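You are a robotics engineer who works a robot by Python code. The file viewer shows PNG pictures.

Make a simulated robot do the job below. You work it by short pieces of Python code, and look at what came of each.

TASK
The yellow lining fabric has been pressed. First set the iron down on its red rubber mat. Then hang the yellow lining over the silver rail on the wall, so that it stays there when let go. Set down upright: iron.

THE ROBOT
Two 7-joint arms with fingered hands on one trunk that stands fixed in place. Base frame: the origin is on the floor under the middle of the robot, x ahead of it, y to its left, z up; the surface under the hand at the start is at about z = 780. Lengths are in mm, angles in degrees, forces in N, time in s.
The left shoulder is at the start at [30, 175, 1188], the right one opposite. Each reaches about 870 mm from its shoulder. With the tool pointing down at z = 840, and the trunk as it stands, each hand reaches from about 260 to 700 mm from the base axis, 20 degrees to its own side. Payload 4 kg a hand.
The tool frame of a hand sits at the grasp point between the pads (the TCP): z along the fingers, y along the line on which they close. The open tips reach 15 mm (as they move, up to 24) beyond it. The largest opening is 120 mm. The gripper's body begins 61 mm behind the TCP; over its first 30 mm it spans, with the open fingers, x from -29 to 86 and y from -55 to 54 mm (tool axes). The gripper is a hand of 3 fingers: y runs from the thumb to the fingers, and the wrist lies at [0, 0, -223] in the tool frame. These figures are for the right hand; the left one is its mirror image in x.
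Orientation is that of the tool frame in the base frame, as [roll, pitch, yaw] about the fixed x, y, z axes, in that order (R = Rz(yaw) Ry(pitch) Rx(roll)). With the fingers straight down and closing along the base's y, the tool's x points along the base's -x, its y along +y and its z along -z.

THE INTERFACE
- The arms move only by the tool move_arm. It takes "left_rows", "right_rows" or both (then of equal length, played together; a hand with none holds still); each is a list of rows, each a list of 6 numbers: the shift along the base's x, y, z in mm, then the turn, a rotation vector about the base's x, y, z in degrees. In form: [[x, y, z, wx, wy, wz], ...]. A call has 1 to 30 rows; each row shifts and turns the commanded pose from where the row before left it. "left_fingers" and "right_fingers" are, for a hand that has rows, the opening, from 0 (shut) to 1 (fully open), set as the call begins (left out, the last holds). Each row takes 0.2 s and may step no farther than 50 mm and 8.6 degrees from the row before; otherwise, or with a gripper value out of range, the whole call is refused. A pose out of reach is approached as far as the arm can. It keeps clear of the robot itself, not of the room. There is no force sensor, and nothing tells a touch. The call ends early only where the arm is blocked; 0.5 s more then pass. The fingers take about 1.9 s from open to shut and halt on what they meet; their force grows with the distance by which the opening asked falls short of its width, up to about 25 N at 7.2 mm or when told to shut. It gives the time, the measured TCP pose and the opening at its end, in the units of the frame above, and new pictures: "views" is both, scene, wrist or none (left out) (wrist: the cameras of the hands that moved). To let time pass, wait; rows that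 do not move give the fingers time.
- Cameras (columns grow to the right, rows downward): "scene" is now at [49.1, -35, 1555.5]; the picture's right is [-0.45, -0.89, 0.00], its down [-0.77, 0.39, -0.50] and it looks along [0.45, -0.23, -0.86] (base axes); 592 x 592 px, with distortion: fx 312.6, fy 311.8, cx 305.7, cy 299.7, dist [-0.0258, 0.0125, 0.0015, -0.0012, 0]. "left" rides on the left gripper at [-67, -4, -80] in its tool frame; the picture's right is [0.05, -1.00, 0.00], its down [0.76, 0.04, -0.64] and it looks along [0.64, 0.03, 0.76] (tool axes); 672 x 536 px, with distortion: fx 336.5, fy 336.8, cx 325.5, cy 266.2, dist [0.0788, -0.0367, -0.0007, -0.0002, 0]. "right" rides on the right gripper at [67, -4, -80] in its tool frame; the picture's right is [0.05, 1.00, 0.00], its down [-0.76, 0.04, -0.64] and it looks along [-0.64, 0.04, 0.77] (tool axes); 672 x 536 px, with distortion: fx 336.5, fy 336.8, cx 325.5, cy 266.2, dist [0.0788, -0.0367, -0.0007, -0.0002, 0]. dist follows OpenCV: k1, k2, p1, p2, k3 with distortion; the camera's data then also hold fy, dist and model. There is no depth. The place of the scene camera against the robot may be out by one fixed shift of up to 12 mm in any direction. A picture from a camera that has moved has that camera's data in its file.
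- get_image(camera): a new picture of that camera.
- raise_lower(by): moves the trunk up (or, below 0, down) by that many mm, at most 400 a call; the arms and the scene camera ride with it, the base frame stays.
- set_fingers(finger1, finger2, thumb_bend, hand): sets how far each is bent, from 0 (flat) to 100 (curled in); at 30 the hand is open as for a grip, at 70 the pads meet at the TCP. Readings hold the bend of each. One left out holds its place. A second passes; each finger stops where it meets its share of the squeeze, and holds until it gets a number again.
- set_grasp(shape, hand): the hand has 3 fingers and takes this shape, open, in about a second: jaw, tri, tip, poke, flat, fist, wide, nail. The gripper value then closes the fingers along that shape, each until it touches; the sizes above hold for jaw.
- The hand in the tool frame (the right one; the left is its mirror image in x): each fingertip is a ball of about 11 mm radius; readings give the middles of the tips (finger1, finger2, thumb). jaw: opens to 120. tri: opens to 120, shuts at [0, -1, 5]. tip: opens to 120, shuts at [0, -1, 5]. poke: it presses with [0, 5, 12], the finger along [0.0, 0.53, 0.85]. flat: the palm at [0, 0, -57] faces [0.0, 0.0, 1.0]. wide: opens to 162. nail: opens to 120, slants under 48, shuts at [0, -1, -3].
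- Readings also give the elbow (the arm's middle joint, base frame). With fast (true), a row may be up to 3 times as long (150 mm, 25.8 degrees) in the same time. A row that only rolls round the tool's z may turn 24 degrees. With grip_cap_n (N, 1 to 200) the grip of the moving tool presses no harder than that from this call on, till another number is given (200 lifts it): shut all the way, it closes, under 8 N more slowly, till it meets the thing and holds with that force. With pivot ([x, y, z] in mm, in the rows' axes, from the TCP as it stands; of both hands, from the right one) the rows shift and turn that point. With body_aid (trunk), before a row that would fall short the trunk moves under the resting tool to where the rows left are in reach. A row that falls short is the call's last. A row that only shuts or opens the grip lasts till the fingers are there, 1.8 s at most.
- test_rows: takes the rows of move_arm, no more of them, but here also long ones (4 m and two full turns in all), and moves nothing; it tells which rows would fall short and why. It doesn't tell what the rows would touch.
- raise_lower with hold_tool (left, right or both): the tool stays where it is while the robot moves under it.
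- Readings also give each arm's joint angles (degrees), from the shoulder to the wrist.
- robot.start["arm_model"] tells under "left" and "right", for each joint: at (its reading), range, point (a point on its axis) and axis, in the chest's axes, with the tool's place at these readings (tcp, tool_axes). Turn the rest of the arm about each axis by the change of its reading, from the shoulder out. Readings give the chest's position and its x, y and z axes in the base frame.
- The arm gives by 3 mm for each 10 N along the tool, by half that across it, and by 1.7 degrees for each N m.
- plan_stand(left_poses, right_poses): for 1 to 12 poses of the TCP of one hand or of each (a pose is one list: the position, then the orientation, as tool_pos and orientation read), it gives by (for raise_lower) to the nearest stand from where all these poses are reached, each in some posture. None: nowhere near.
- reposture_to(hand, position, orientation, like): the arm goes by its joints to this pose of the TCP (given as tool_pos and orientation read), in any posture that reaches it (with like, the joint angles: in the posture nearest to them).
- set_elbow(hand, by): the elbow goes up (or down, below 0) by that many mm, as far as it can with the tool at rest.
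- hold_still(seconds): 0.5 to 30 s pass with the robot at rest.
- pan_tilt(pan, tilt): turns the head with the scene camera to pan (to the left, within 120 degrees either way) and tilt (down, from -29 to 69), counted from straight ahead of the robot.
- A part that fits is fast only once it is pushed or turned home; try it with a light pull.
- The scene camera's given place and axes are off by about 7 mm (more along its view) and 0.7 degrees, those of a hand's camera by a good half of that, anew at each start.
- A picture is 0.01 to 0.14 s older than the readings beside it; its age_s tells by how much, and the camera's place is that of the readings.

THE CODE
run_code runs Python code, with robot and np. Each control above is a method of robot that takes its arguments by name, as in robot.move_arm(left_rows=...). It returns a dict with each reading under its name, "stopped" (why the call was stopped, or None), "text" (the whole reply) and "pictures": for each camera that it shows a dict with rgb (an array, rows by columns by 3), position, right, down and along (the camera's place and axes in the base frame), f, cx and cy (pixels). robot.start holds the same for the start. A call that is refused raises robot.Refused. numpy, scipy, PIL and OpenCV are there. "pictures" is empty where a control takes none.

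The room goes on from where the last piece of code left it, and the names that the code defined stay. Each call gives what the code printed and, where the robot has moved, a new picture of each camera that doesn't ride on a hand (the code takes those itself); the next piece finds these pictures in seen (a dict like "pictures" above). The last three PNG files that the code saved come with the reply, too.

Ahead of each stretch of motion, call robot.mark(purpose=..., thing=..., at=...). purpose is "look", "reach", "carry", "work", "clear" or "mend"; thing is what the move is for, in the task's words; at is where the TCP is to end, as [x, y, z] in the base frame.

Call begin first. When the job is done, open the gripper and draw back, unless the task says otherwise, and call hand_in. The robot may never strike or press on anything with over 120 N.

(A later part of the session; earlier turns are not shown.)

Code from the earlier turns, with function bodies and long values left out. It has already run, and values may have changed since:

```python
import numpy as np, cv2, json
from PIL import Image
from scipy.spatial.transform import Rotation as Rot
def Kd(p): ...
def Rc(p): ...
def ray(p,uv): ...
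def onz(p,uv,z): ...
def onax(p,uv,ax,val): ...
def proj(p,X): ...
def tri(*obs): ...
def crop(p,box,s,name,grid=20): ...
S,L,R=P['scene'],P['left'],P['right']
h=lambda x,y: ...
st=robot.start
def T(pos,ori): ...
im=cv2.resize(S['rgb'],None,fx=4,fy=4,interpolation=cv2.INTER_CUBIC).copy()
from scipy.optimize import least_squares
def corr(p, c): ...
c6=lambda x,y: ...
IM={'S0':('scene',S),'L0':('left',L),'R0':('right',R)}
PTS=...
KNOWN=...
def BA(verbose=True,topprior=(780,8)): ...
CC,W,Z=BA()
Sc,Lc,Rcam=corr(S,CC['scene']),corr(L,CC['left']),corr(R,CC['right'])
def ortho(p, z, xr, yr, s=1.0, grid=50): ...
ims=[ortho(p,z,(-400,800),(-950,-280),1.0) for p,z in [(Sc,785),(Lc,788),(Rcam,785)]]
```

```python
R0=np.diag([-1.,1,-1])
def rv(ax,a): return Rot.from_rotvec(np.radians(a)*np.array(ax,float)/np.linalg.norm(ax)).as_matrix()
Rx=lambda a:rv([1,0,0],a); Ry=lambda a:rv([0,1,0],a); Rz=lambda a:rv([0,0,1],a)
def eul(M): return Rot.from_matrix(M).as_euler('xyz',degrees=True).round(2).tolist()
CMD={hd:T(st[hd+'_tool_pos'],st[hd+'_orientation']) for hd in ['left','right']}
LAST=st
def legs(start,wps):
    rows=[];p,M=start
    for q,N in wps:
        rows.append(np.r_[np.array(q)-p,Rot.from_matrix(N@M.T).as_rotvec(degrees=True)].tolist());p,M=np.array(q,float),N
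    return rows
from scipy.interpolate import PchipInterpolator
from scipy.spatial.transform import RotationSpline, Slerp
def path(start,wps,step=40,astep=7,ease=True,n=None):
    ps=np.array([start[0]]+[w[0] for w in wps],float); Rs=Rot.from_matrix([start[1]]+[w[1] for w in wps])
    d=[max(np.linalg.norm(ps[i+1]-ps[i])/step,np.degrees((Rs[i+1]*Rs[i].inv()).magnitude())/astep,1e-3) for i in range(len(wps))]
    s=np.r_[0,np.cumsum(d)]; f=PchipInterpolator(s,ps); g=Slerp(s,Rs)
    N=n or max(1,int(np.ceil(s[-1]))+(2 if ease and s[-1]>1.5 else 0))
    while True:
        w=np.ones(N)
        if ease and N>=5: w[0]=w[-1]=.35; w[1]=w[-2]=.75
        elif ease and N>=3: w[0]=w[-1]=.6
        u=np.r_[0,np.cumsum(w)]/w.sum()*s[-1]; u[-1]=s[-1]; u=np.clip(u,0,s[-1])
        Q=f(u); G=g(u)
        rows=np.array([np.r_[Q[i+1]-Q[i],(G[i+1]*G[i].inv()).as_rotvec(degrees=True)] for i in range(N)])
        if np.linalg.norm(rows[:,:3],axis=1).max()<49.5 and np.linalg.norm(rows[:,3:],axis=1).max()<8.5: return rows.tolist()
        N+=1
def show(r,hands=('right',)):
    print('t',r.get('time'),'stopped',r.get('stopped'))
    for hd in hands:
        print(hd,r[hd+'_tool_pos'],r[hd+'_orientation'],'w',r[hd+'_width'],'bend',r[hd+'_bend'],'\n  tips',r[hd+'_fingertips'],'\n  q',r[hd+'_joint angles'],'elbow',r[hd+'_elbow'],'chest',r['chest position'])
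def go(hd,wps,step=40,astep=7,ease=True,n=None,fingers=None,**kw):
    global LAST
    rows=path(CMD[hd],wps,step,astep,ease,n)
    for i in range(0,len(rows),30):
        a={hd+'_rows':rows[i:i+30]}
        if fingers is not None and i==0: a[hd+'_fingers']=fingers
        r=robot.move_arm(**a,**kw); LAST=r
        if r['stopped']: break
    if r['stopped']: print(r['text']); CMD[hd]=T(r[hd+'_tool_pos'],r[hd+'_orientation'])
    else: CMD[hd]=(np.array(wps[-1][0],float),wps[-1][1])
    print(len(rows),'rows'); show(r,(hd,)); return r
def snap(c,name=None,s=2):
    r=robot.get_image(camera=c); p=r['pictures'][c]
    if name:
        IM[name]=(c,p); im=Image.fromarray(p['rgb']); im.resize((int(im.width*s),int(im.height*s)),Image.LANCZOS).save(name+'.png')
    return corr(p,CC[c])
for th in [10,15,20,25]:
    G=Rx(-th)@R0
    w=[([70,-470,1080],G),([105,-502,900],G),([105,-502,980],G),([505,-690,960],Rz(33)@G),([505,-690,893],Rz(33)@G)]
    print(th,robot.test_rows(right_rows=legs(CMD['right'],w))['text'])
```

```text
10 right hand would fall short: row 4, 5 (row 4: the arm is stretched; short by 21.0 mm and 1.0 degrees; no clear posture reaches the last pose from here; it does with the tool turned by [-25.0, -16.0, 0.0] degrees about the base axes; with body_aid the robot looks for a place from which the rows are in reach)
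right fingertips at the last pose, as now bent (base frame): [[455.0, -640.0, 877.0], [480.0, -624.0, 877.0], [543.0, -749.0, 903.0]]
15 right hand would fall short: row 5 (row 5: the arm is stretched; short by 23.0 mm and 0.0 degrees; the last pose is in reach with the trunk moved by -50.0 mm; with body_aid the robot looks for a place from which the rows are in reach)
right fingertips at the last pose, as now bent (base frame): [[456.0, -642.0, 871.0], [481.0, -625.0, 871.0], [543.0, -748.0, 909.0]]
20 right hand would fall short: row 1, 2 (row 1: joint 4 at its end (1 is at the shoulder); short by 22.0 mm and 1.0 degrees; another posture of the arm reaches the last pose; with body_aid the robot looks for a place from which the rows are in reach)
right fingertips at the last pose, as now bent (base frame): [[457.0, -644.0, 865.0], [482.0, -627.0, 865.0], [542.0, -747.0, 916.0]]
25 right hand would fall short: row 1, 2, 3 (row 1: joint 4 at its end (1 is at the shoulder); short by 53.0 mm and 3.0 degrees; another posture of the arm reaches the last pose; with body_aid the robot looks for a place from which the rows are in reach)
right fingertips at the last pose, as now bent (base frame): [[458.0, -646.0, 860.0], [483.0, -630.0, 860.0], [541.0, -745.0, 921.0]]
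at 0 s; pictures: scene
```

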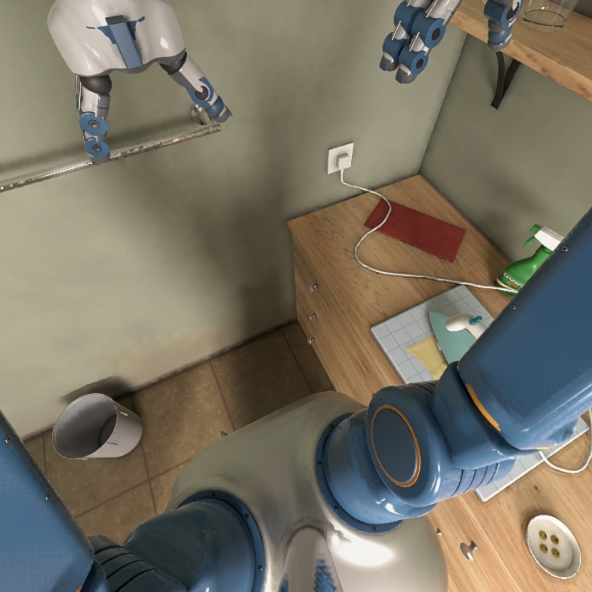

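```python
AM=st['arm_model']
def fk(hd,q,chest=(-0.3,-1.2,1187.8)):
    m=AM[hd]; Mx=np.eye(3); t=np.zeros(3); pts=[]
    for i in range(7):
        p=np.array(m['point'][i]); a=np.array(m['axis'][i]); a=a/np.linalg.norm(a)
        pts.append(Mx@p+t)
        Ri=Rot.from_rotvec(a*np.radians(q[i]-m['at'][i])).as_matrix()
        t=Mx@(p-Ri@p)+t; Mx=Mx@Ri
    A=np.array(m['tool_axes']).T
    return Mx@np.array(m['tcp'])+t+chest, Mx@A, np.array(pts)+chest
def ik(hd,pos,M,q0,chest=(-0.3,-1.2,1187.8),w=0.02):
    rg=np.array(AM[hd]['range']); q0=np.clip(q0,rg[:,0]+1.01,rg[:,1]-1.01)
    def f(q):
        p,N,_=fk(hd,q,chest); return np.r_[p-pos,Rot.from_matrix(N@M.T).as_rotvec(degrees=True)*4,w*(q-q0)]
    s=least_squares(f,q0,bounds=(rg[:,0]+1,rg[:,1]-1)); return s.x,np.linalg.norm(s.fun[:6])
q=np.array(st['right_joint angles'])
for j4 in [2,10,20,30,60,100,130,140,147]:
    qq=q.copy();qq[3]=j4; pts=fk('right',qq)[2]; print(j4,np.linalg.norm(pts[5]-pts[1]).round(1))
for th in [15,18,20]:
    G=Rx(-th)@R0
    w=[([90,-540,1100],Rx(-5)@R0),([105,-502,900],G),([105,-515,960],G),([300,-560,970],Rz(15)@G),([500,-690,940],Rz(33)@G),([500,-690,893],Rz(33)@G)]
    print(th,robot.test_rows(right_rows=legs(CMD['right'],w))['text'])
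    qq=q.copy()
    for p,M in w:
        qq,e=ik('right',np.array(p),M,qq); print(p,qq.round(0),round(e,1),fk('right',qq)[2][3].round(0))
```

```text
2 641.2
10 643.9
20 642.8
30 636.9
60 590.4
100 467.0
130 336.6
140 287.6
147 252.0
15 every row is in reach
right fingertips at the last pose, as now bent (base frame): [[451.0, -642.0, 871.0], [476.0, -625.0, 871.0], [538.0, -748.0, 909.0]]
[90, -540, 1100] [  32.  -11.  -40.  122.  -21.   44. -151.] 0.0 [ -14. -290. 1500.]
[105, -502, 900] [  42.   24.  -36.  140.  -14.  -14. -147.] 0.0 [ 136. -394. 1419.]
[105, -515, 960] [  28.   12.  -49.  139.  -15.   -1. -149.] 0.0 [  99. -350. 1465.]
[300, -560, 970] [  21.   25.  -37.  112.  -10.   17. -147.] 0.0 [ 180. -350. 1431.]
[500, -690, 940] [  42.   67.  -20.   24.    2.   60. -170.] 0.1 [ 261. -418. 1203.]
[500, -690, 893] [  45.   77.  -19.   13.    2.   61. -169.] 0.7 [ 257. -418. 1147.]
18 every row is in reach
right fingertips at the last pose, as now bent (base frame): [[451.0, -643.0, 867.0], [476.0, -627.0, 867.0], [537.0, -747.0, 913.0]]
[90, -540, 1100] [  32.  -11.  -40.  122.  -21.   44. -151.] 0.0 [ -14. -290. 1500.]
[105, -502, 900] [  39.   26.  -39.  142.  -11.  -19. -149.] 0.0 [ 146. -392. 1415.]
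[105, -515, 960] [  23.   14.  -55.  141.   -9.   -6. -154.] 0.0 [ 109. -347. 1465.]
[300, -560, 970] [  14.   27.  -44.  115.   -5.   12. -151.] 0.0 [ 192. -337. 1433.]
[500, -690, 940] [  38.   63.  -25.   37.    6.   50. -171.] 0.1 [ 265. -410. 1235.]
[500, -690, 893] [  40.   69.  -24.   33.    7.   48. -171.] 0.0 [ 266. -413. 1199.]
20 every row is in reach
right fingertips at the last pose, as now bent (base frame): [[452.0, -644.0, 865.0], [477.0, -627.0, 865.0], [537.0, -747.0, 916.0]]
[90, -540, 1100] [  32.  -11.  -40.  122.  -21.   44. -151.] 0.0 [ -14. -290. 1500.]
[105, -502, 900] [  38.   27.  -40.  143.   -9.  -23. -150.] 0.0 [ 153. -391. 1413.]
[105, -515, 960] [  21.   14.  -57.  143.   -5.  -10. -157.] 0.0 [ 114. -346. 1464.]
[300, -560, 970] [  11.   28.  -48.  116.   -2.    9. -153.] 0.0 [ 199. -329. 1433.]
[500, -690, 940] [  37.   61.  -26.   42.    6.   45. -171.] 0.0 [ 265. -406. 1248.]
[500, -690, 893] [  39.   66.  -25.   39.    7.   43. -171.] 0.0 [ 268. -409. 1214.]
at 0 s; pictures: scene
```

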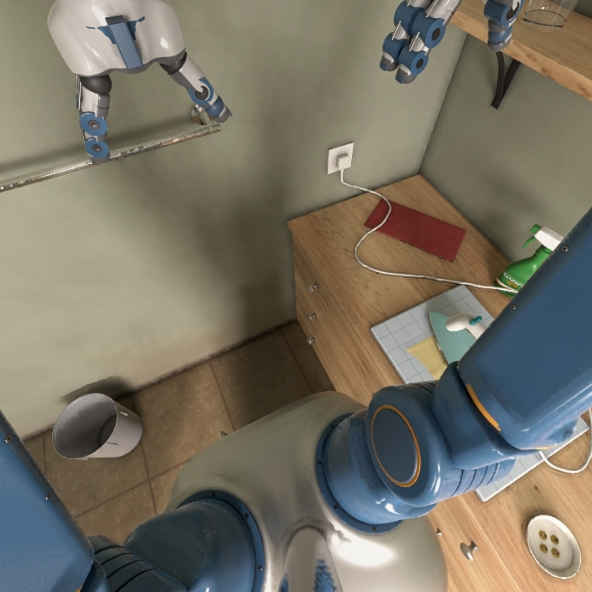

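```python
A=([130,-500,1120],Ry(22)@Rx(-6)@R0)
rows=path(CMD['right'],[A]); print(robot.test_rows(right_rows=rows)['text'])
robot.mark(purpose='reach',thing='iron',at=[105,-502,900])
r=go('right',[A])
R1=snap('right','R1'); L1=snap('left','L1',1.5)
```

```text
every row is in reach
right fingertips at the last pose, as now bent (base frame): [[111.0, -430.0, 1115.0], [139.0, -430.0, 1103.0], [131.0, -571.0, 1125.0]]
12 rows
t 2.9 stopped None
right [129.0, -498.9, 1120.6] [-174.3, -21.9, -179.8] w 120.2 bend [30.0, 30.0, 30.0] 
  tips [[15.1, 69.4, 4.7], [-14.5, 69.7, 4.5], [-0.4, -71.7, 3.5]] 
  q [32.7, -5.6, -18.5, 121.2, -39.5, 64.1, -120.8] elbow [26.4, -301.2, 1497.1] chest [-0.5, -1.2, 1187.8]
at 3 s; pictures: scene, R1.png, L1.png
```

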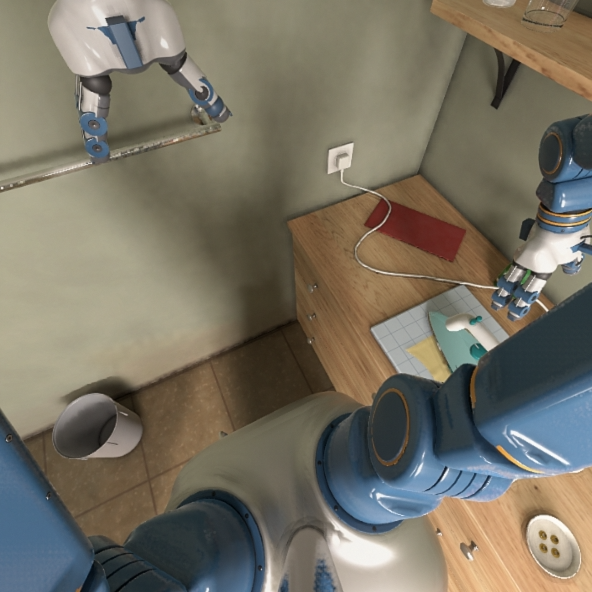

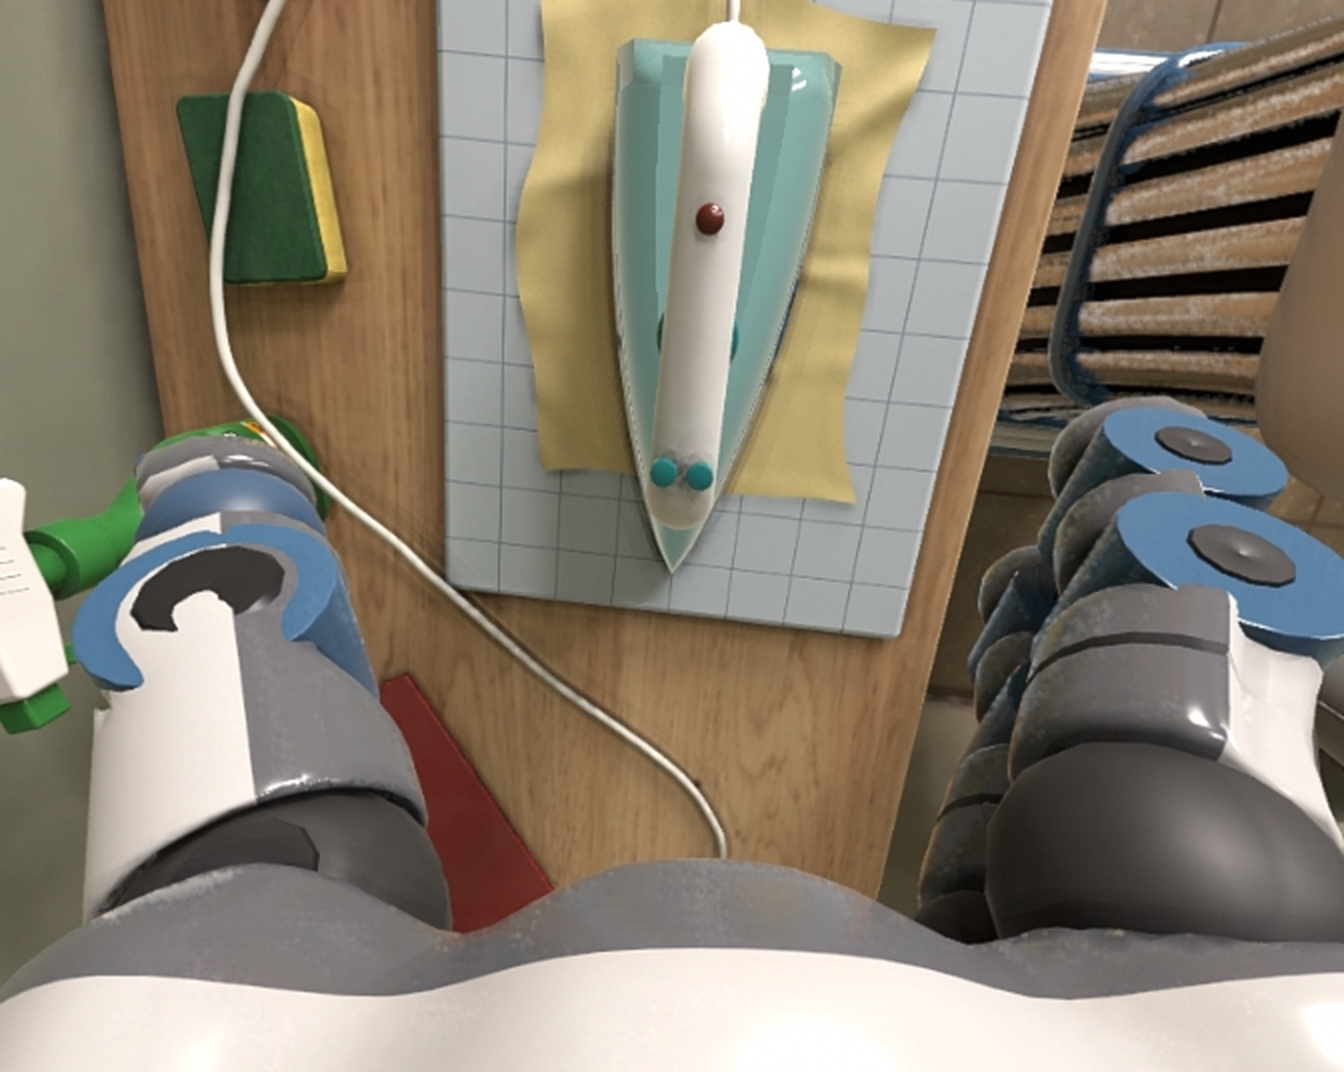

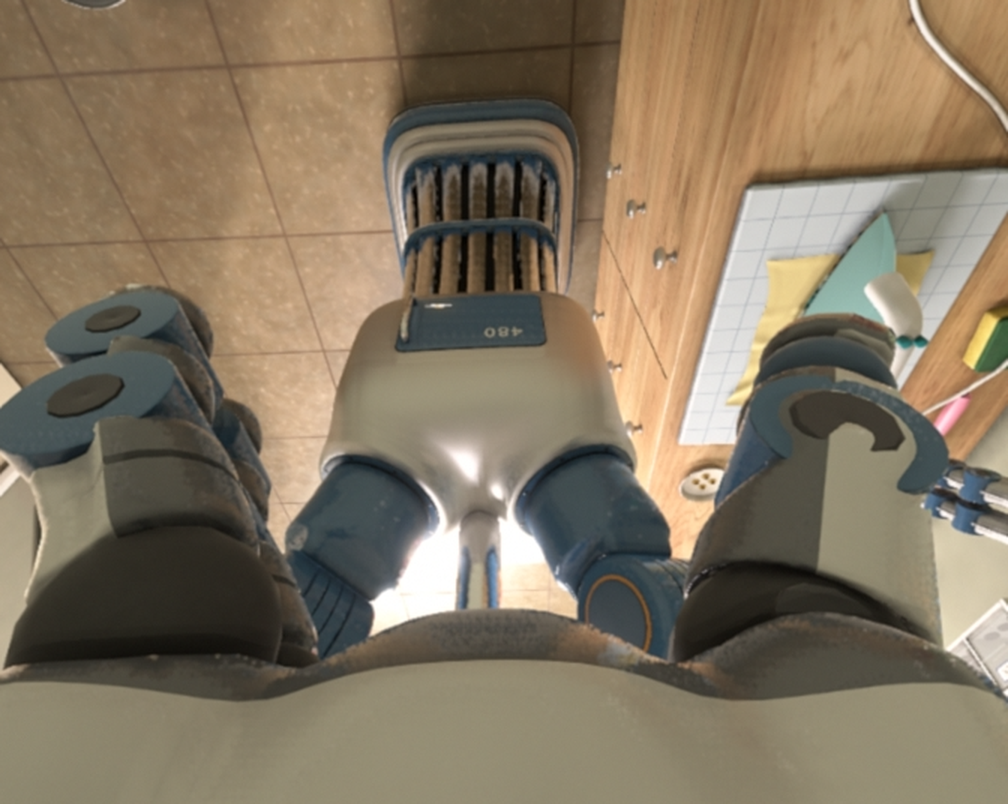

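```python
S1=snap('scene'); IM['S1']=('scene',robot.get_image(camera='scene')['pictures']['scene'])
PTS['boardc'][1]['R1']=h(897,636)
PTS['clothc'][1]['R1']=h(855,503)
PTS['irontip'][1]['R1']=h(672,571)
PTS['btn1'][1]['R1']=h(699,475)
PTS['btn2'][1]['R1']=h(664,472)
PTS['mat2'][1]['R1']=h(408,674)
PTS['boardc3']=('board',{'R1':h(447,583),'S0':(350+568/5-.5,200+424/5-.5)})
PTS['clothc2']=(None,{'R1':h(937,29),'L0':(440+219/5-.5,90+893/5-.5)})
PTS['clothc3']=(None,{'R1':h(544,469),'L0':(440+915/5-.5,90+386/5-.5)})
CC,W,Z=BA()
R1=corr(IM['R1'][1],CC['right']); S1=corr(IM['S1'][1],CC['scene']); Sc=corr(S,CC['scene']); Lc=corr(L,CC['left']); Rcam=corr(R,CC['right'])
crop(S1,(400,270,560,390),7,'a.png',10)
Image.fromarray(ortho(R1,805,(-120,340),(-860,-320),2)).save('b.png')
Image.fromarray(ortho(R1,915,(-60,260),(-600,-400),3,25)).save('c.png')
```

```text
cost 16.727468926209788 {'scene': array([-0.6 , -1.25,  5.45, -0.17, -0.72, -0.44]), 'left': array([ 0.26,  0.37, -6.06, -0.37,  0.02,  0.39]), 'right': array([-0.8 , -0.03, -5.39, -0.26, -0.03, -0.21])} z [781.9   3.9  13.8]
mat1 [ 456.2 -812.6  785.7] [('S0', [-0.1, 0.1]), ('R0', [-0.1, 0.0])]
mat2 [ 374.3 -688.   785.7] [('S0', [-0.5, -0.0]), ('R0', [-0.0, -0.3]), ('R1', [-0.2, 0.2])]
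mat3 [ 623.1 -526.2  785.7] [('S0', [0.4, 0.2]), ('R0', [0.1, 0.2])]
corner [ 752.8 -305.   781.8] [('S0', [0.1, -0.3]), ('R0', [0.2, -0.1])]
railend [ 698.9 -155.  1175.8] [('S0', [0.1, 0.1]), ('R0', [0.0, 0.1])]
sock1 [ 761.4 -453.7  996.1] [('S0', [-0.0, -0.0]), ('R0', [-0.0, -0.0])]
sock2 [ 758.1 -536.1  996.9] [('S0', [-0.1, -0.1]), ('R0', [-0.0, -0.1])]
sock3 [ 760.7 -455.5  912.3] [('S0', [0.1, 0.1]), ('R0', [0.0, 0.1])]
boardc [ 291.  -341.1  795.2] [('S0', [0.7, 0.5]), ('L0', [0.9, -0.3]), ('R1', [0.9, 0.1])]
boardc2 [-141.7 -340.2  795.4] [('S0', [-0.1, -0.3]), ('L0', [-0.1, 0.8])]
clothc [ 200.8 -387.7  796.7] [('S0', [0.1, 0.0]), ('L0', [-0.5, -1.6]), ('R1', [-0.2, -0.5])]
irontip [ 257.2 -499.1  812.1] [('S0', [0.0, 0.4]), ('L0', [-0.2, 0.2]), ('R1', [-0.3, 0.4])]
btn1 [ 160.7 -490.8  939.2] [('S0', [-0.0, 0.2]), ('L0', [0.4, -0.2]), ('R1', [0.2, -0.1])]
btn2 [ 160.7 -506.2  940.9] [('S0', [-0.5, -0.2]), ('L0', [-0.0, 0.3]), ('R1', [-0.1, -0.1])]
dish [-257.1 -411.6  783.3] [('S0', [-0.0, 0.0]), ('L0', [0.0, 0.0])]
boardc3 [ 291.3 -654.7  795.7] [('R1', [0.0, -0.1]), ('S0', [-0.1, -0.3])]
clothc2 [ -48.1 -396.4  797.7] [('R1', [-0.2, 0.2]), ('L0', [-0.4, 0.7])]
clothc3 [ 199.9 -588.2  804.2] [('R1', [-0.0, 0.0]), ('L0', [-0.0, 0.0])]
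at 3 s; pictures: a.png, b.png, c.png
```

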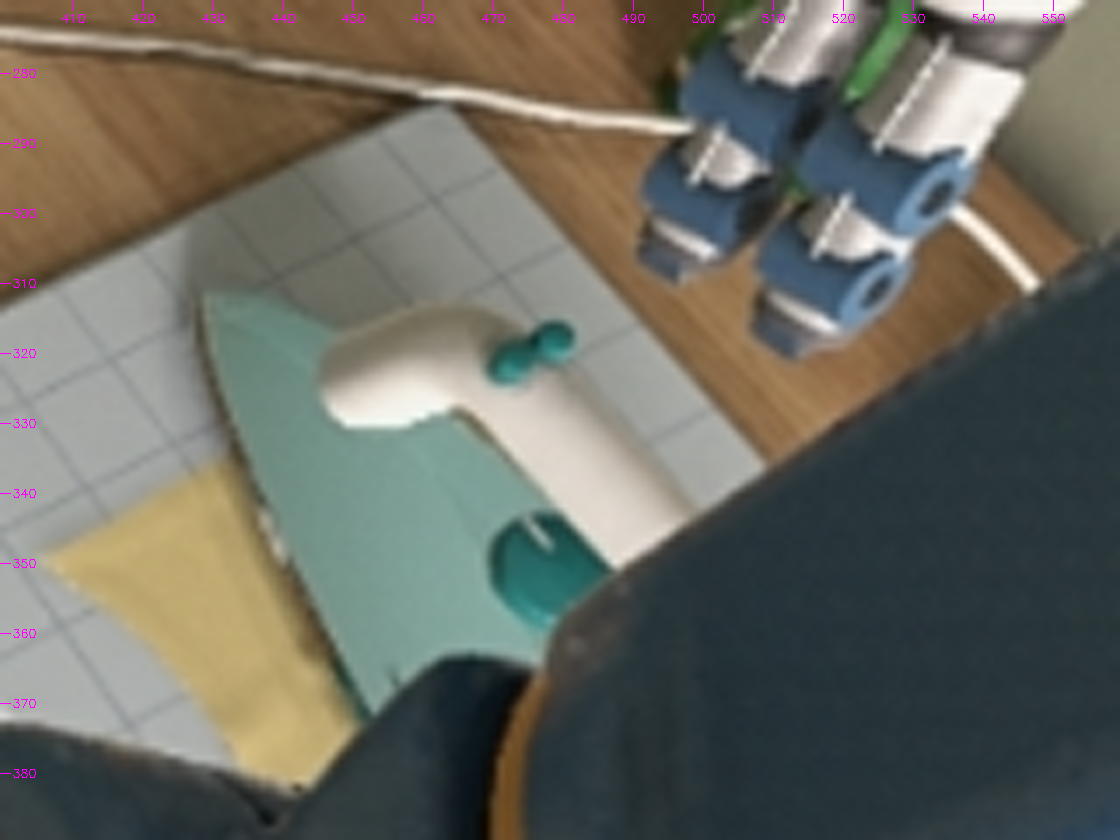

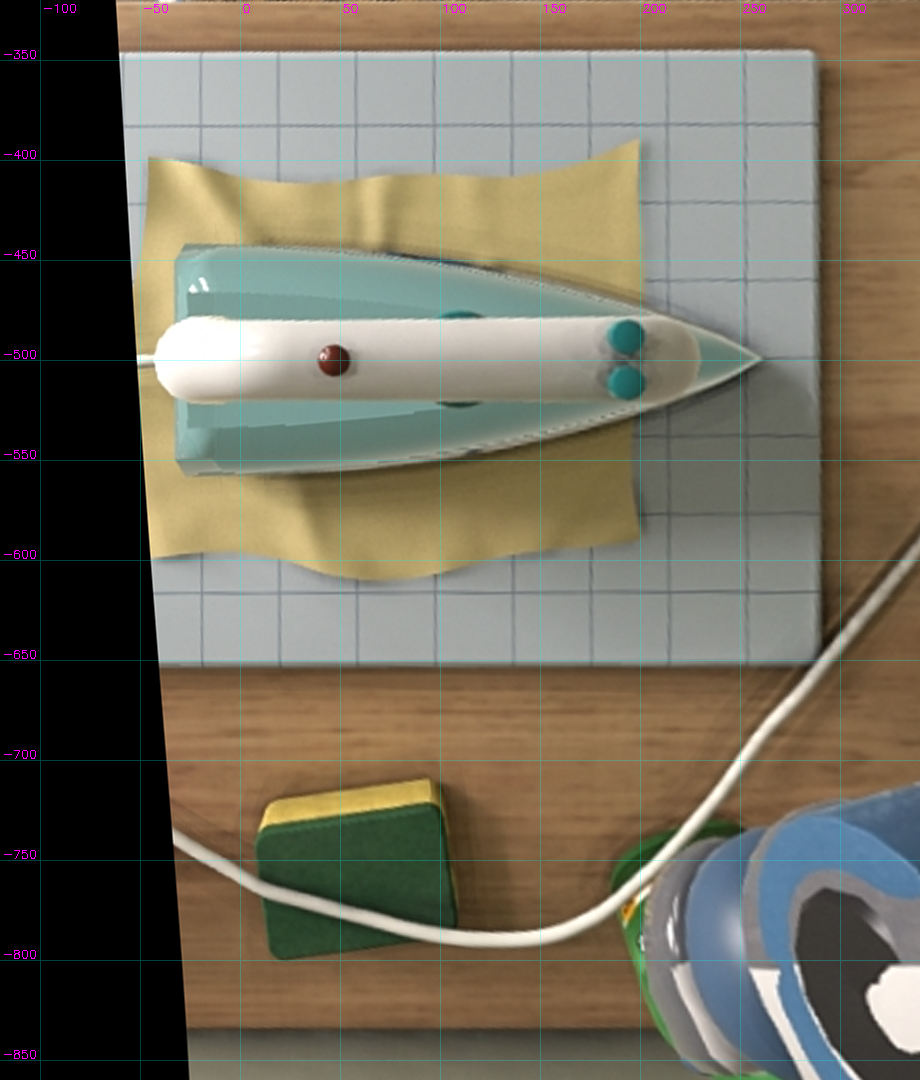

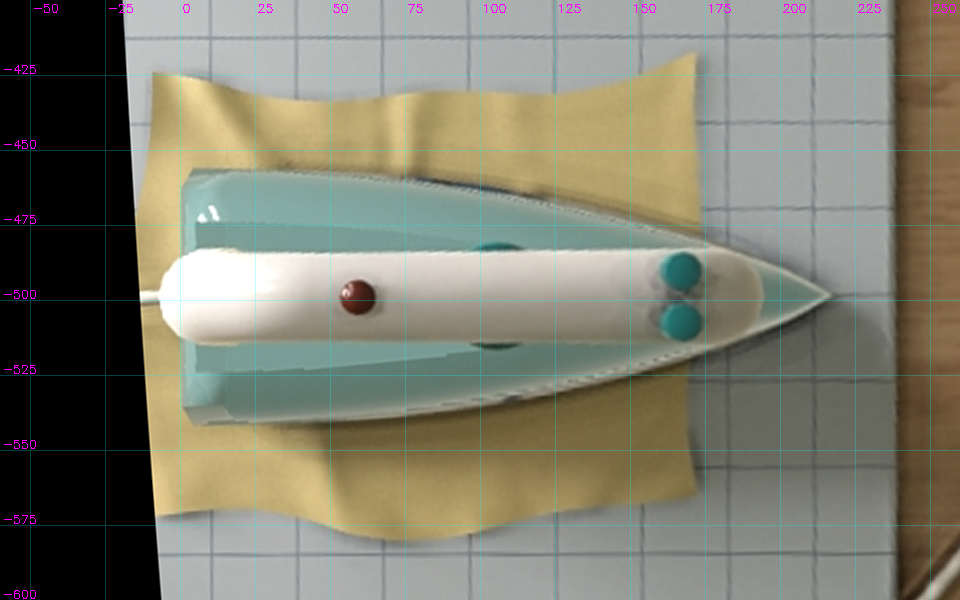

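```python
def trace(p,pts,n=200):
    # refine a hand-drawn polyline to the bright ridge
    from scipy.interpolate import splprep,splev
    from scipy.ndimage import map_coordinates,gaussian_filter
    g=gaussian_filter(p['rgb'][:,:,2].astype(float),0.7)
    pts=np.array(pts,float); tck,_=splprep(pts.T,s=0,k=min(3,len(pts)-1)); u=np.linspace(0,1,n)
    c=np.array(splev(u,tck)).T; d=np.array(splev(u,tck,der=1)).T; d/=np.linalg.norm(d,axis=1)[:,None]; nn=np.c_[-d[:,1],d[:,0]]
    o=np.linspace(-4,4,33); out=[]
    for ci,ni in zip(c,nn):
        q=ci+o[:,None]*ni; v=map_coordinates(g,[q[:,1],q[:,0]],order=1,mode='nearest'); w=np.clip(v-(v.min()+v.max())/2,0,None)
        out.append(ci+ni*(w@o)/max(w.sum(),1e-6))
    return np.array(out)
cR1=trace(R1,[h(277,2),h(248,65),h(233,120),h(221,220),h(216,300),h(229,368),h(262,420),h(315,478),h(400,545),h(455,597),h(545,675),h(620,730),h(690,785),h(722,850)])
cS=trace(Sc,[c6(432,310),c6(437,372),c6(520,402),c6(640,440),c6(722,515),c6(680,615),c6(580,688),c6(515,775),c6(560,870),c6(680,918),c6(900,938),c6(1150,978),c6(1370,1008),(350+830/5,200+460/5)],400)
cS1=trace(S1,[(400+955/7,270+215/7),(400+995/7,270+245/7),(400+1030/7,270+285/7)],20)
cR0=trace(Rcam,[h(511,515),h(495,490),h(440,467),h(392,420),h(385,375),h(425,337),h(510,318),h(565,285),h(574,235),h(535,168),h(440,90),h(340,5)],300)
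cL=trace(Lc,[(440+880/5,90+930/5),(440+1000/5,90+860/5),(440+1150/5,90+768/5)],30)
def match(pa,ca,pb,cb,zr=(770,960),st_=8):
    out=[]
    for uv in ca[::st_]:
        zs=np.arange(zr[0],zr[1],.5); o,v=ray(pa,uv); X=o+v*((zs-o[2])/v[2])[:,None]
        q=proj(pb,X); from scipy.spatial import cKDTree
        cbd=np.array([np.interp(np.arange(0,len(cb)-1,.1),np.arange(len(cb)),cb[:,k]) for k in (0,1)]).T
        d,_=cKDTree(cbd).query(q); i=d.argmin()
        if d[i]<.4: out.append(X[i].round(0))
    return np.array(out)
print('R1-S',match(R1,cR1,Sc,np.r_[cS,cS1]).tolist())
print('R1-L',match(R1,cR1,Lc,cL,st_=4).tolist())
print('R0-S',match(Rcam,cR0,Sc,cS,st_=10).tolist())
# handle edges in S1: near/lower edge and far/top edge
for uv in [(400+480/7-.5,270+425/7-.5),(400+610/7-.5,270+562/7-.5),(400+590/7-.5,270+382/7-.5),(400+690/7-.5,270+500/7-.5)]:
    o,v=ray(S1,uv); print(onax(S1,uv,1,-499).round(1), 'dir',(v[1:]/np.linalg.norm(v[1:])).round(3))
print('dial',onax(S1,(400+545/7,270+555/7),1,-499))
d=np.abs(cv2.GaussianBlur(IM['S1'][1]['rgb'],(0,0),1).astype(int)-cv2.GaussianBlur(S['rgb'],(0,0),1)).max(2)
Image.fromarray(np.clip(d*6,0,255).astype('u1')[120:320,300:540]).resize((960,800)).save('a.png')
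```

```text
R1-S [[138.0, -769.0, 834.0], [161.0, -769.0, 826.0], [197.0, -737.0, 834.0], [212.0, -716.0, 840.0], [234.0, -708.0, 820.0], [253.0, -691.0, 810.0], [272.0, -671.0, 808.0], [303.0, -658.0, 782.0], [313.0, -629.0, 800.0], [342.0, -610.0, 784.0], [354.0, -581.0, 798.0], [373.0, -555.0, 796.0], [387.0, -527.0, 800.0], [408.0, -499.0, 795.0], [432.0, -472.0, 791.0], [464.0, -449.0, 786.0]]
R1-L [[-29.0, -731.0, 818.0], [-20.0, -736.0, 820.0], [-11.0, -740.0, 821.0], [-1.0, -745.0, 822.0], [8.0, -749.0, 824.0], [18.0, -753.0, 825.0]]
R0-S [[746.0, -498.0, 912.0], [754.0, -520.0, 858.0], [763.0, -553.0, 830.0], [762.0, -585.0, 812.0], [753.0, -614.0, 799.0], [734.0, -634.0, 794.0], [708.0, -649.0, 792.0], [669.0, -648.0, 801.0], [643.0, -641.0, 788.0], [630.0, -621.0, 770.0], [590.0, -578.0, 815.0], [520.0, -515.0, 950.0], [585.0, -530.0, 794.0], [578.0, -503.0, 794.0], [570.0, -478.0, 782.0], [556.0, -455.0, 778.0], [529.0, -437.0, 790.0], [505.0, -433.0, 785.0], [482.0, -439.0, 785.0], [463.0, -450.0, 785.0], [446.0, -464.0, 786.0], [431.0, -479.0, 787.0], [419.0, -495.0, 787.0], [407.0, -512.0, 788.0], [397.0, -528.0, 788.0], [386.0, -544.0, 788.0], [377.0, -560.0, 788.0], [367.0, -574.0, 791.0], [358.0, -588.0, 788.0], [348.0, -603.0, 785.0]]
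[ 155. -499.  895.] dir [-0.576 -0.817]
[  98.6 -499.   902.1] dir [-0.58  -0.814]
[ 142.3 -499.   951.6] dir [-0.611 -0.792]
[  99.4 -499.   951.2] dir [-0.611 -0.792]
dial [ 110.32147335 -499.          877.8596944 ]
at 3 s; pictures: a.png
```

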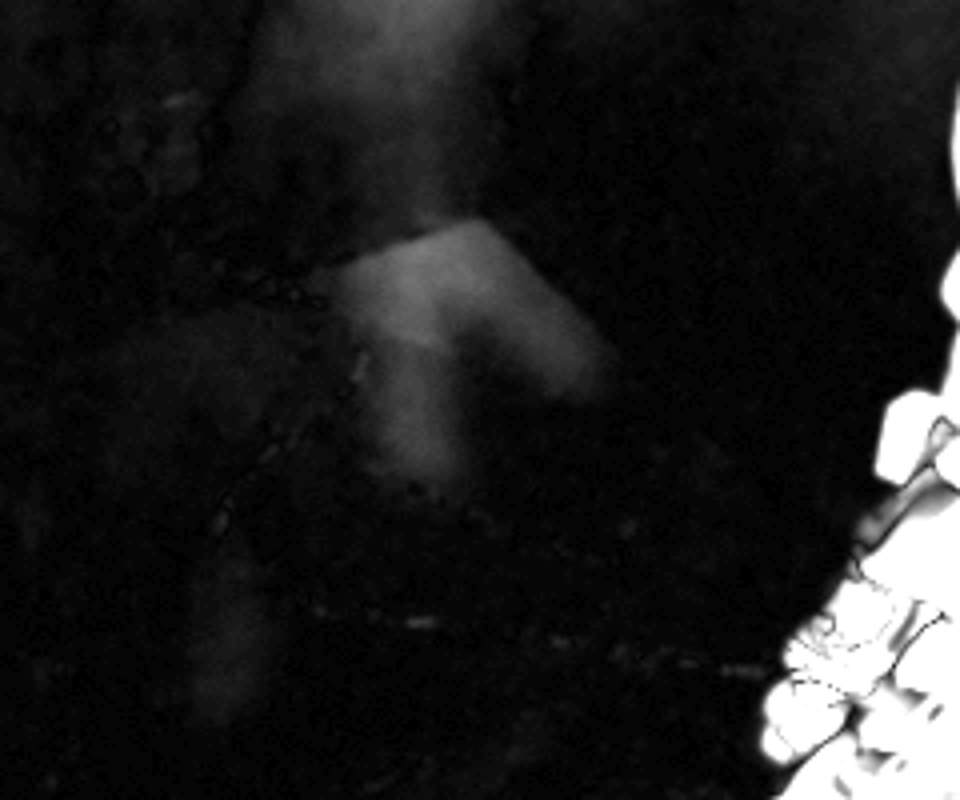

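```python
H=Rz(-20)@Ry(-28)@R0
tipoff=H@np.array([15,9,8.]); print(tipoff)
def tcp_for_tip(x,y,zb): return np.array([x,y,zb+11])-tipoff
w=[(np.array([380,-520,985.]),Rz(-12)@Ry(-10)@R0),(tcp_for_tip(540,-522,822),H)]
w2=[(tcp_for_tip(545,-522,782),H),(tcp_for_tip(620,-465,782),H),(tcp_for_tip(672,-370,782),H)]
print(robot.test_rows(right_rows=legs(CMD['right'],w+w2))['text'])
robot.mark(purpose='reach',thing="iron's cord lying on the red rubber mat",at=w2[0][0].round().tolist())
r=go('right',w,step=45,fingers=0.0)
R2=snap('right','R2')
```

```text
[ -5.83803707  11.70247167 -14.10565418]
every row is in reach
right fingertips at the last pose, as now bent (base frame): [[691.0, -311.0, 796.0], [716.0, -320.0, 810.0], [654.0, -449.0, 805.0]]
14 rows
t 6.3 stopped None
right [545.5, -531.8, 847.5] [-179.9, 28.0, 160.2] w 35.8 bend [57.0, 57.0, 59.0] 
  tips [[14.9, 29.8, 4.9], [-15.1, 30.6, 4.3], [0.2, -29.7, 3.3]] 
  q [37.1, 55.9, -5.2, 77.2, -2.7, 8.0, -111.0] elbow [263.5, -399.2, 1274.8] chest [-0.3, -1.2, 1187.9]
at 7 s; pictures: scene, R2.png
```

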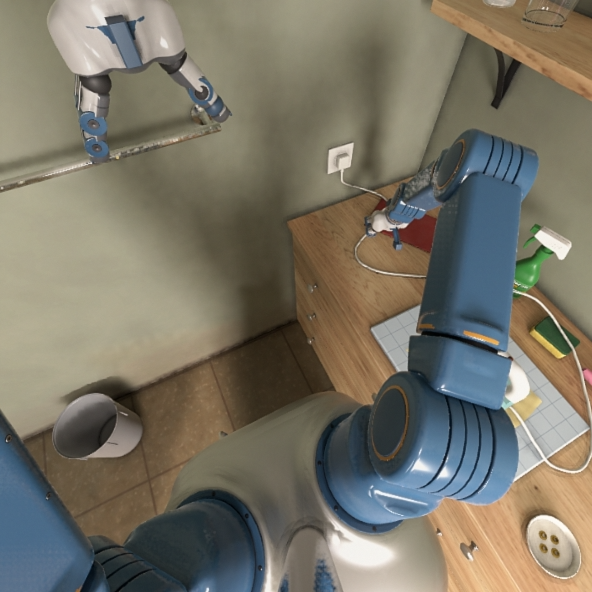

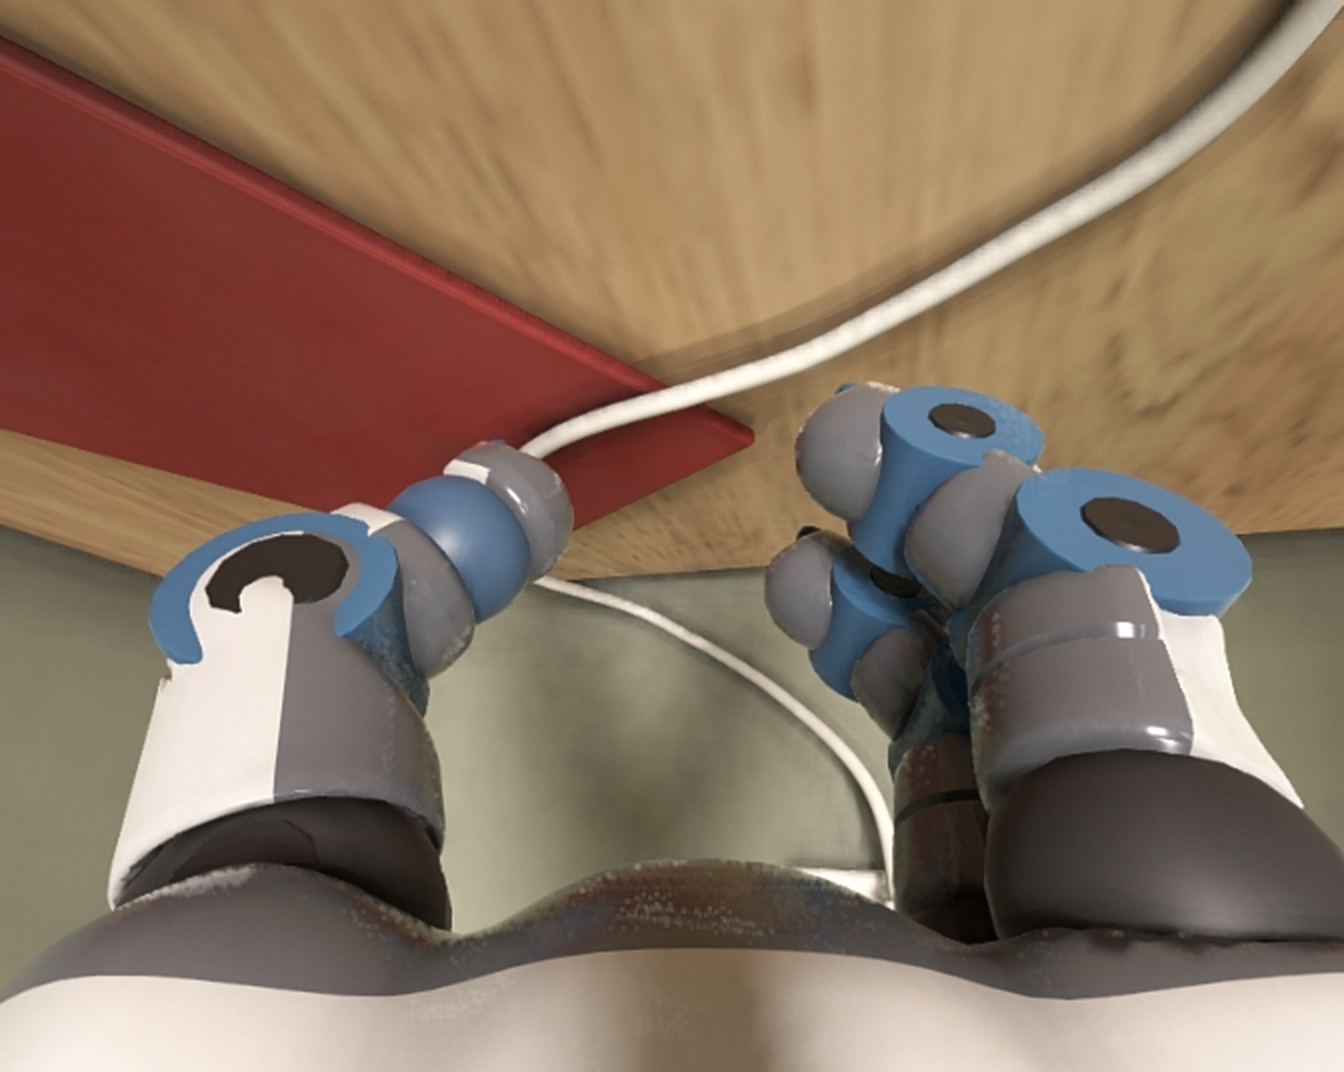

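```python
r=robot.get_image(camera='right'); print(r['text'])
p=r['pictures']['right']; IM['R2b']=('right',p); IM['S2']=('scene',seen['scene'])
PTS['mat3'][1]['R2']=h(755,434)
CC,W,Z=BA(verbose=False); print(CC,Z,W['mat3'],W['mat2'],W['boardc'])
R2=corr(IM['R2'][1],CC['right']); R2b=corr(p,CC['right'])
im=cv2.resize(p['rgb'],None,fx=2,fy=2,interpolation=cv2.INTER_CUBIC).copy()
rr=r if 'right_tool_pos' in r else LAST
t,Rm=T(rr['right_tool_pos'],rr['right_orientation'])
for f in rr['right_fingertips']:
    X=t+Rm@np.array(f); uv=proj(R2b,X)[0]; d=np.linalg.norm(X-R2b['position'])
    cv2.circle(im,(int((uv[0]+.25)*2),int((uv[1]+.25)*2)),int(11/d*336*2),(0,255,0),1)
Image.fromarray(im).save('a.png')
Image.fromarray(np.hstack([ortho(R2,782,(470,700),(-620,-400),2.5),ortho(corr(R,CC['right']),782,(470,700),(-620,-400),2.5)])).save('b.png')
```

```text
taken
{'scene': array([-0.96424119, -1.34641491,  5.66597968, -0.16741707, -0.68178208,
       -0.41719006]), 'left': array([ 0.29049337,  0.39662479, -5.92943071, -0.34700196,  0.01654572,
        0.42135738]), 'right': array([-0.37397153, -0.13808815, -5.16245127, -0.26117934, -0.10807939,
       -0.20214895])} [781.44461818   3.81421584  14.03538042] [ 623.19533917 -527.225777    785.1672381 ] [ 374.23399086 -688.4838627   785.27298946] [ 290.99716927 -341.38485637  795.01350916]
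at 7 s; pictures: a.png, b.png
```

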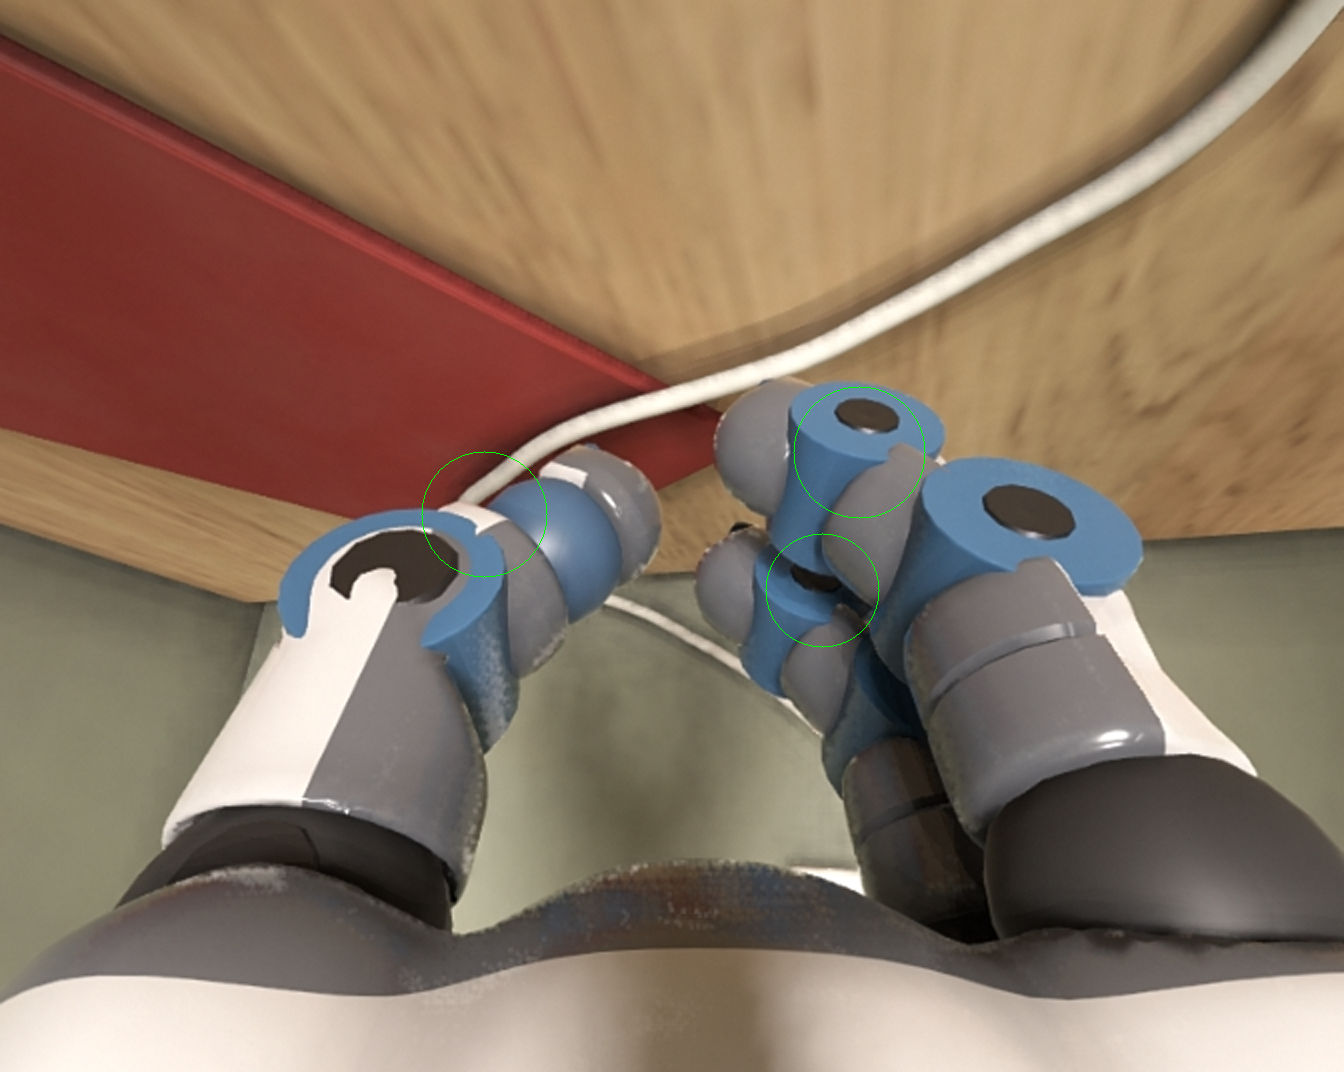

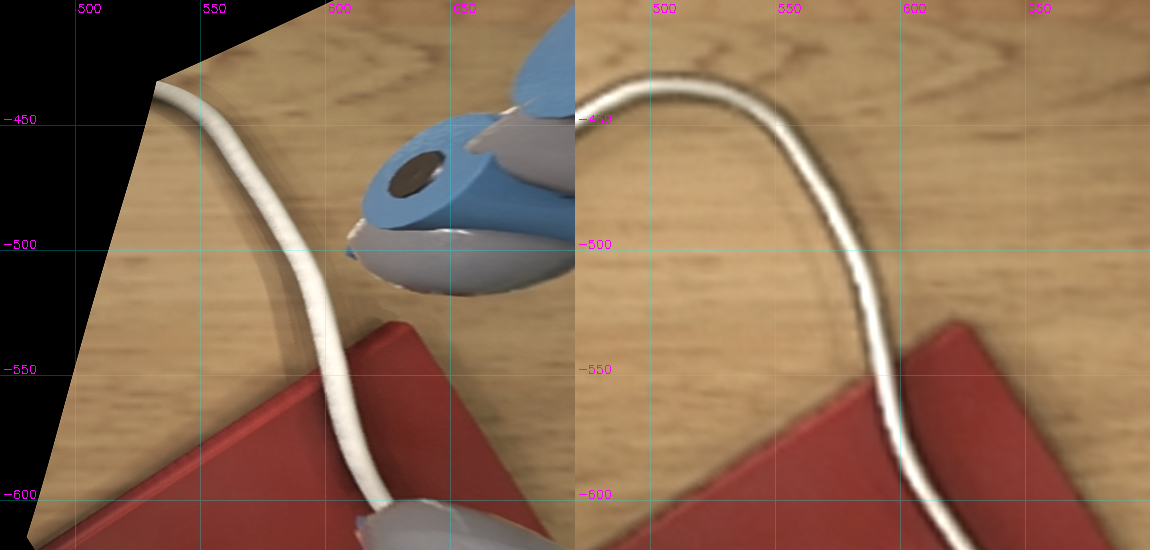

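```python
robot.mark(purpose='work',thing="iron's cord lying on the red rubber mat",at=tcp_for_tip(672,-370,782).round().tolist())
w=[(tcp_for_tip(543,-521,790),H),(tcp_for_tip(553,-516,782.5),H),(tcp_for_tip(625,-462,782.5),H)]
r=go('right',w,step=20)
R3=snap('right','R3')
```

```text
9 rows
t 9.7 stopped None
right [629.9, -473.8, 807.9] [-179.8, 28.0, 160.2] w 0.0 bend [78.0, 78.0, 70.0] 
  tips [[18.3, -3.4, 0.6], [-19.8, -3.2, 0.3], [0.4, 3.0, -1.0]] 
  q [25.5, 71.0, -13.2, 57.6, -0.8, 14.4, -99.9] elbow [321.1, -339.9, 1207.9] chest [-0.2, -1.3, 1187.8]
at 10 s; pictures: scene, R3.png
```

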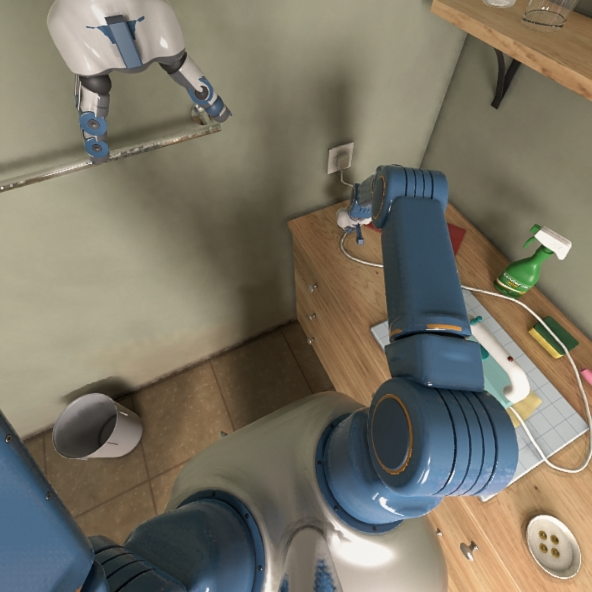

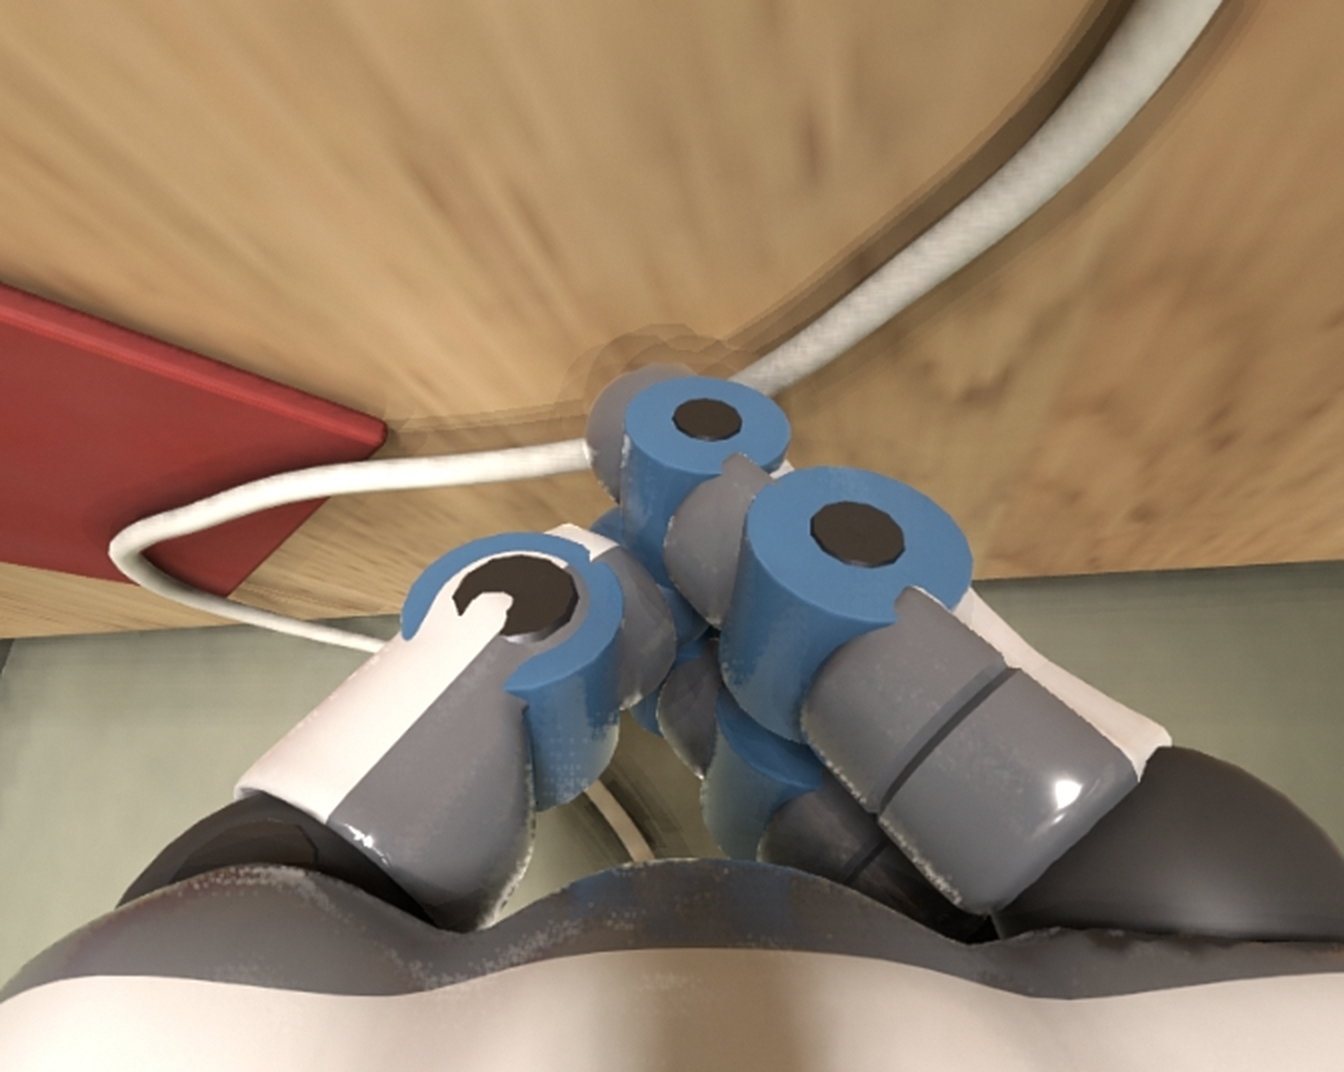

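```python
w=[(tcp_for_tip(636,-450,779),H),(tcp_for_tip(664,-408,778.5),H),(tcp_for_tip(690,-362,778.5),H)]
print(w[-1][0])
r=go('right',w,step=22)
R4=snap('right','R4')
Image.fromarray(np.hstack([ortho(R3,788,(500,780),(-720,-320),2),ortho(R4,788,(500,780),(-720,-320),2)])).save('b.png')
```

```text
[ 695.83803707 -373.70247167  803.60565418]
8 rows
t 14.0 stopped None
right [695.5, -372.3, 804.2] [-179.8, 28.0, 160.3] w 0.0 bend [79.0, 79.0, 70.0] 
  tips [[19.7, -4.6, -0.5], [-19.8, -3.2, 0.3], [0.4, 3.0, -1.0]] 
  q [12.5, 81.0, -22.4, 45.4, 0.2, 21.0, -84.7] elbow [353.2, -260.8, 1175.0] chest [-0.2, -1.3, 1187.8]
at 14 s; pictures: scene, R4.png, b.png
```

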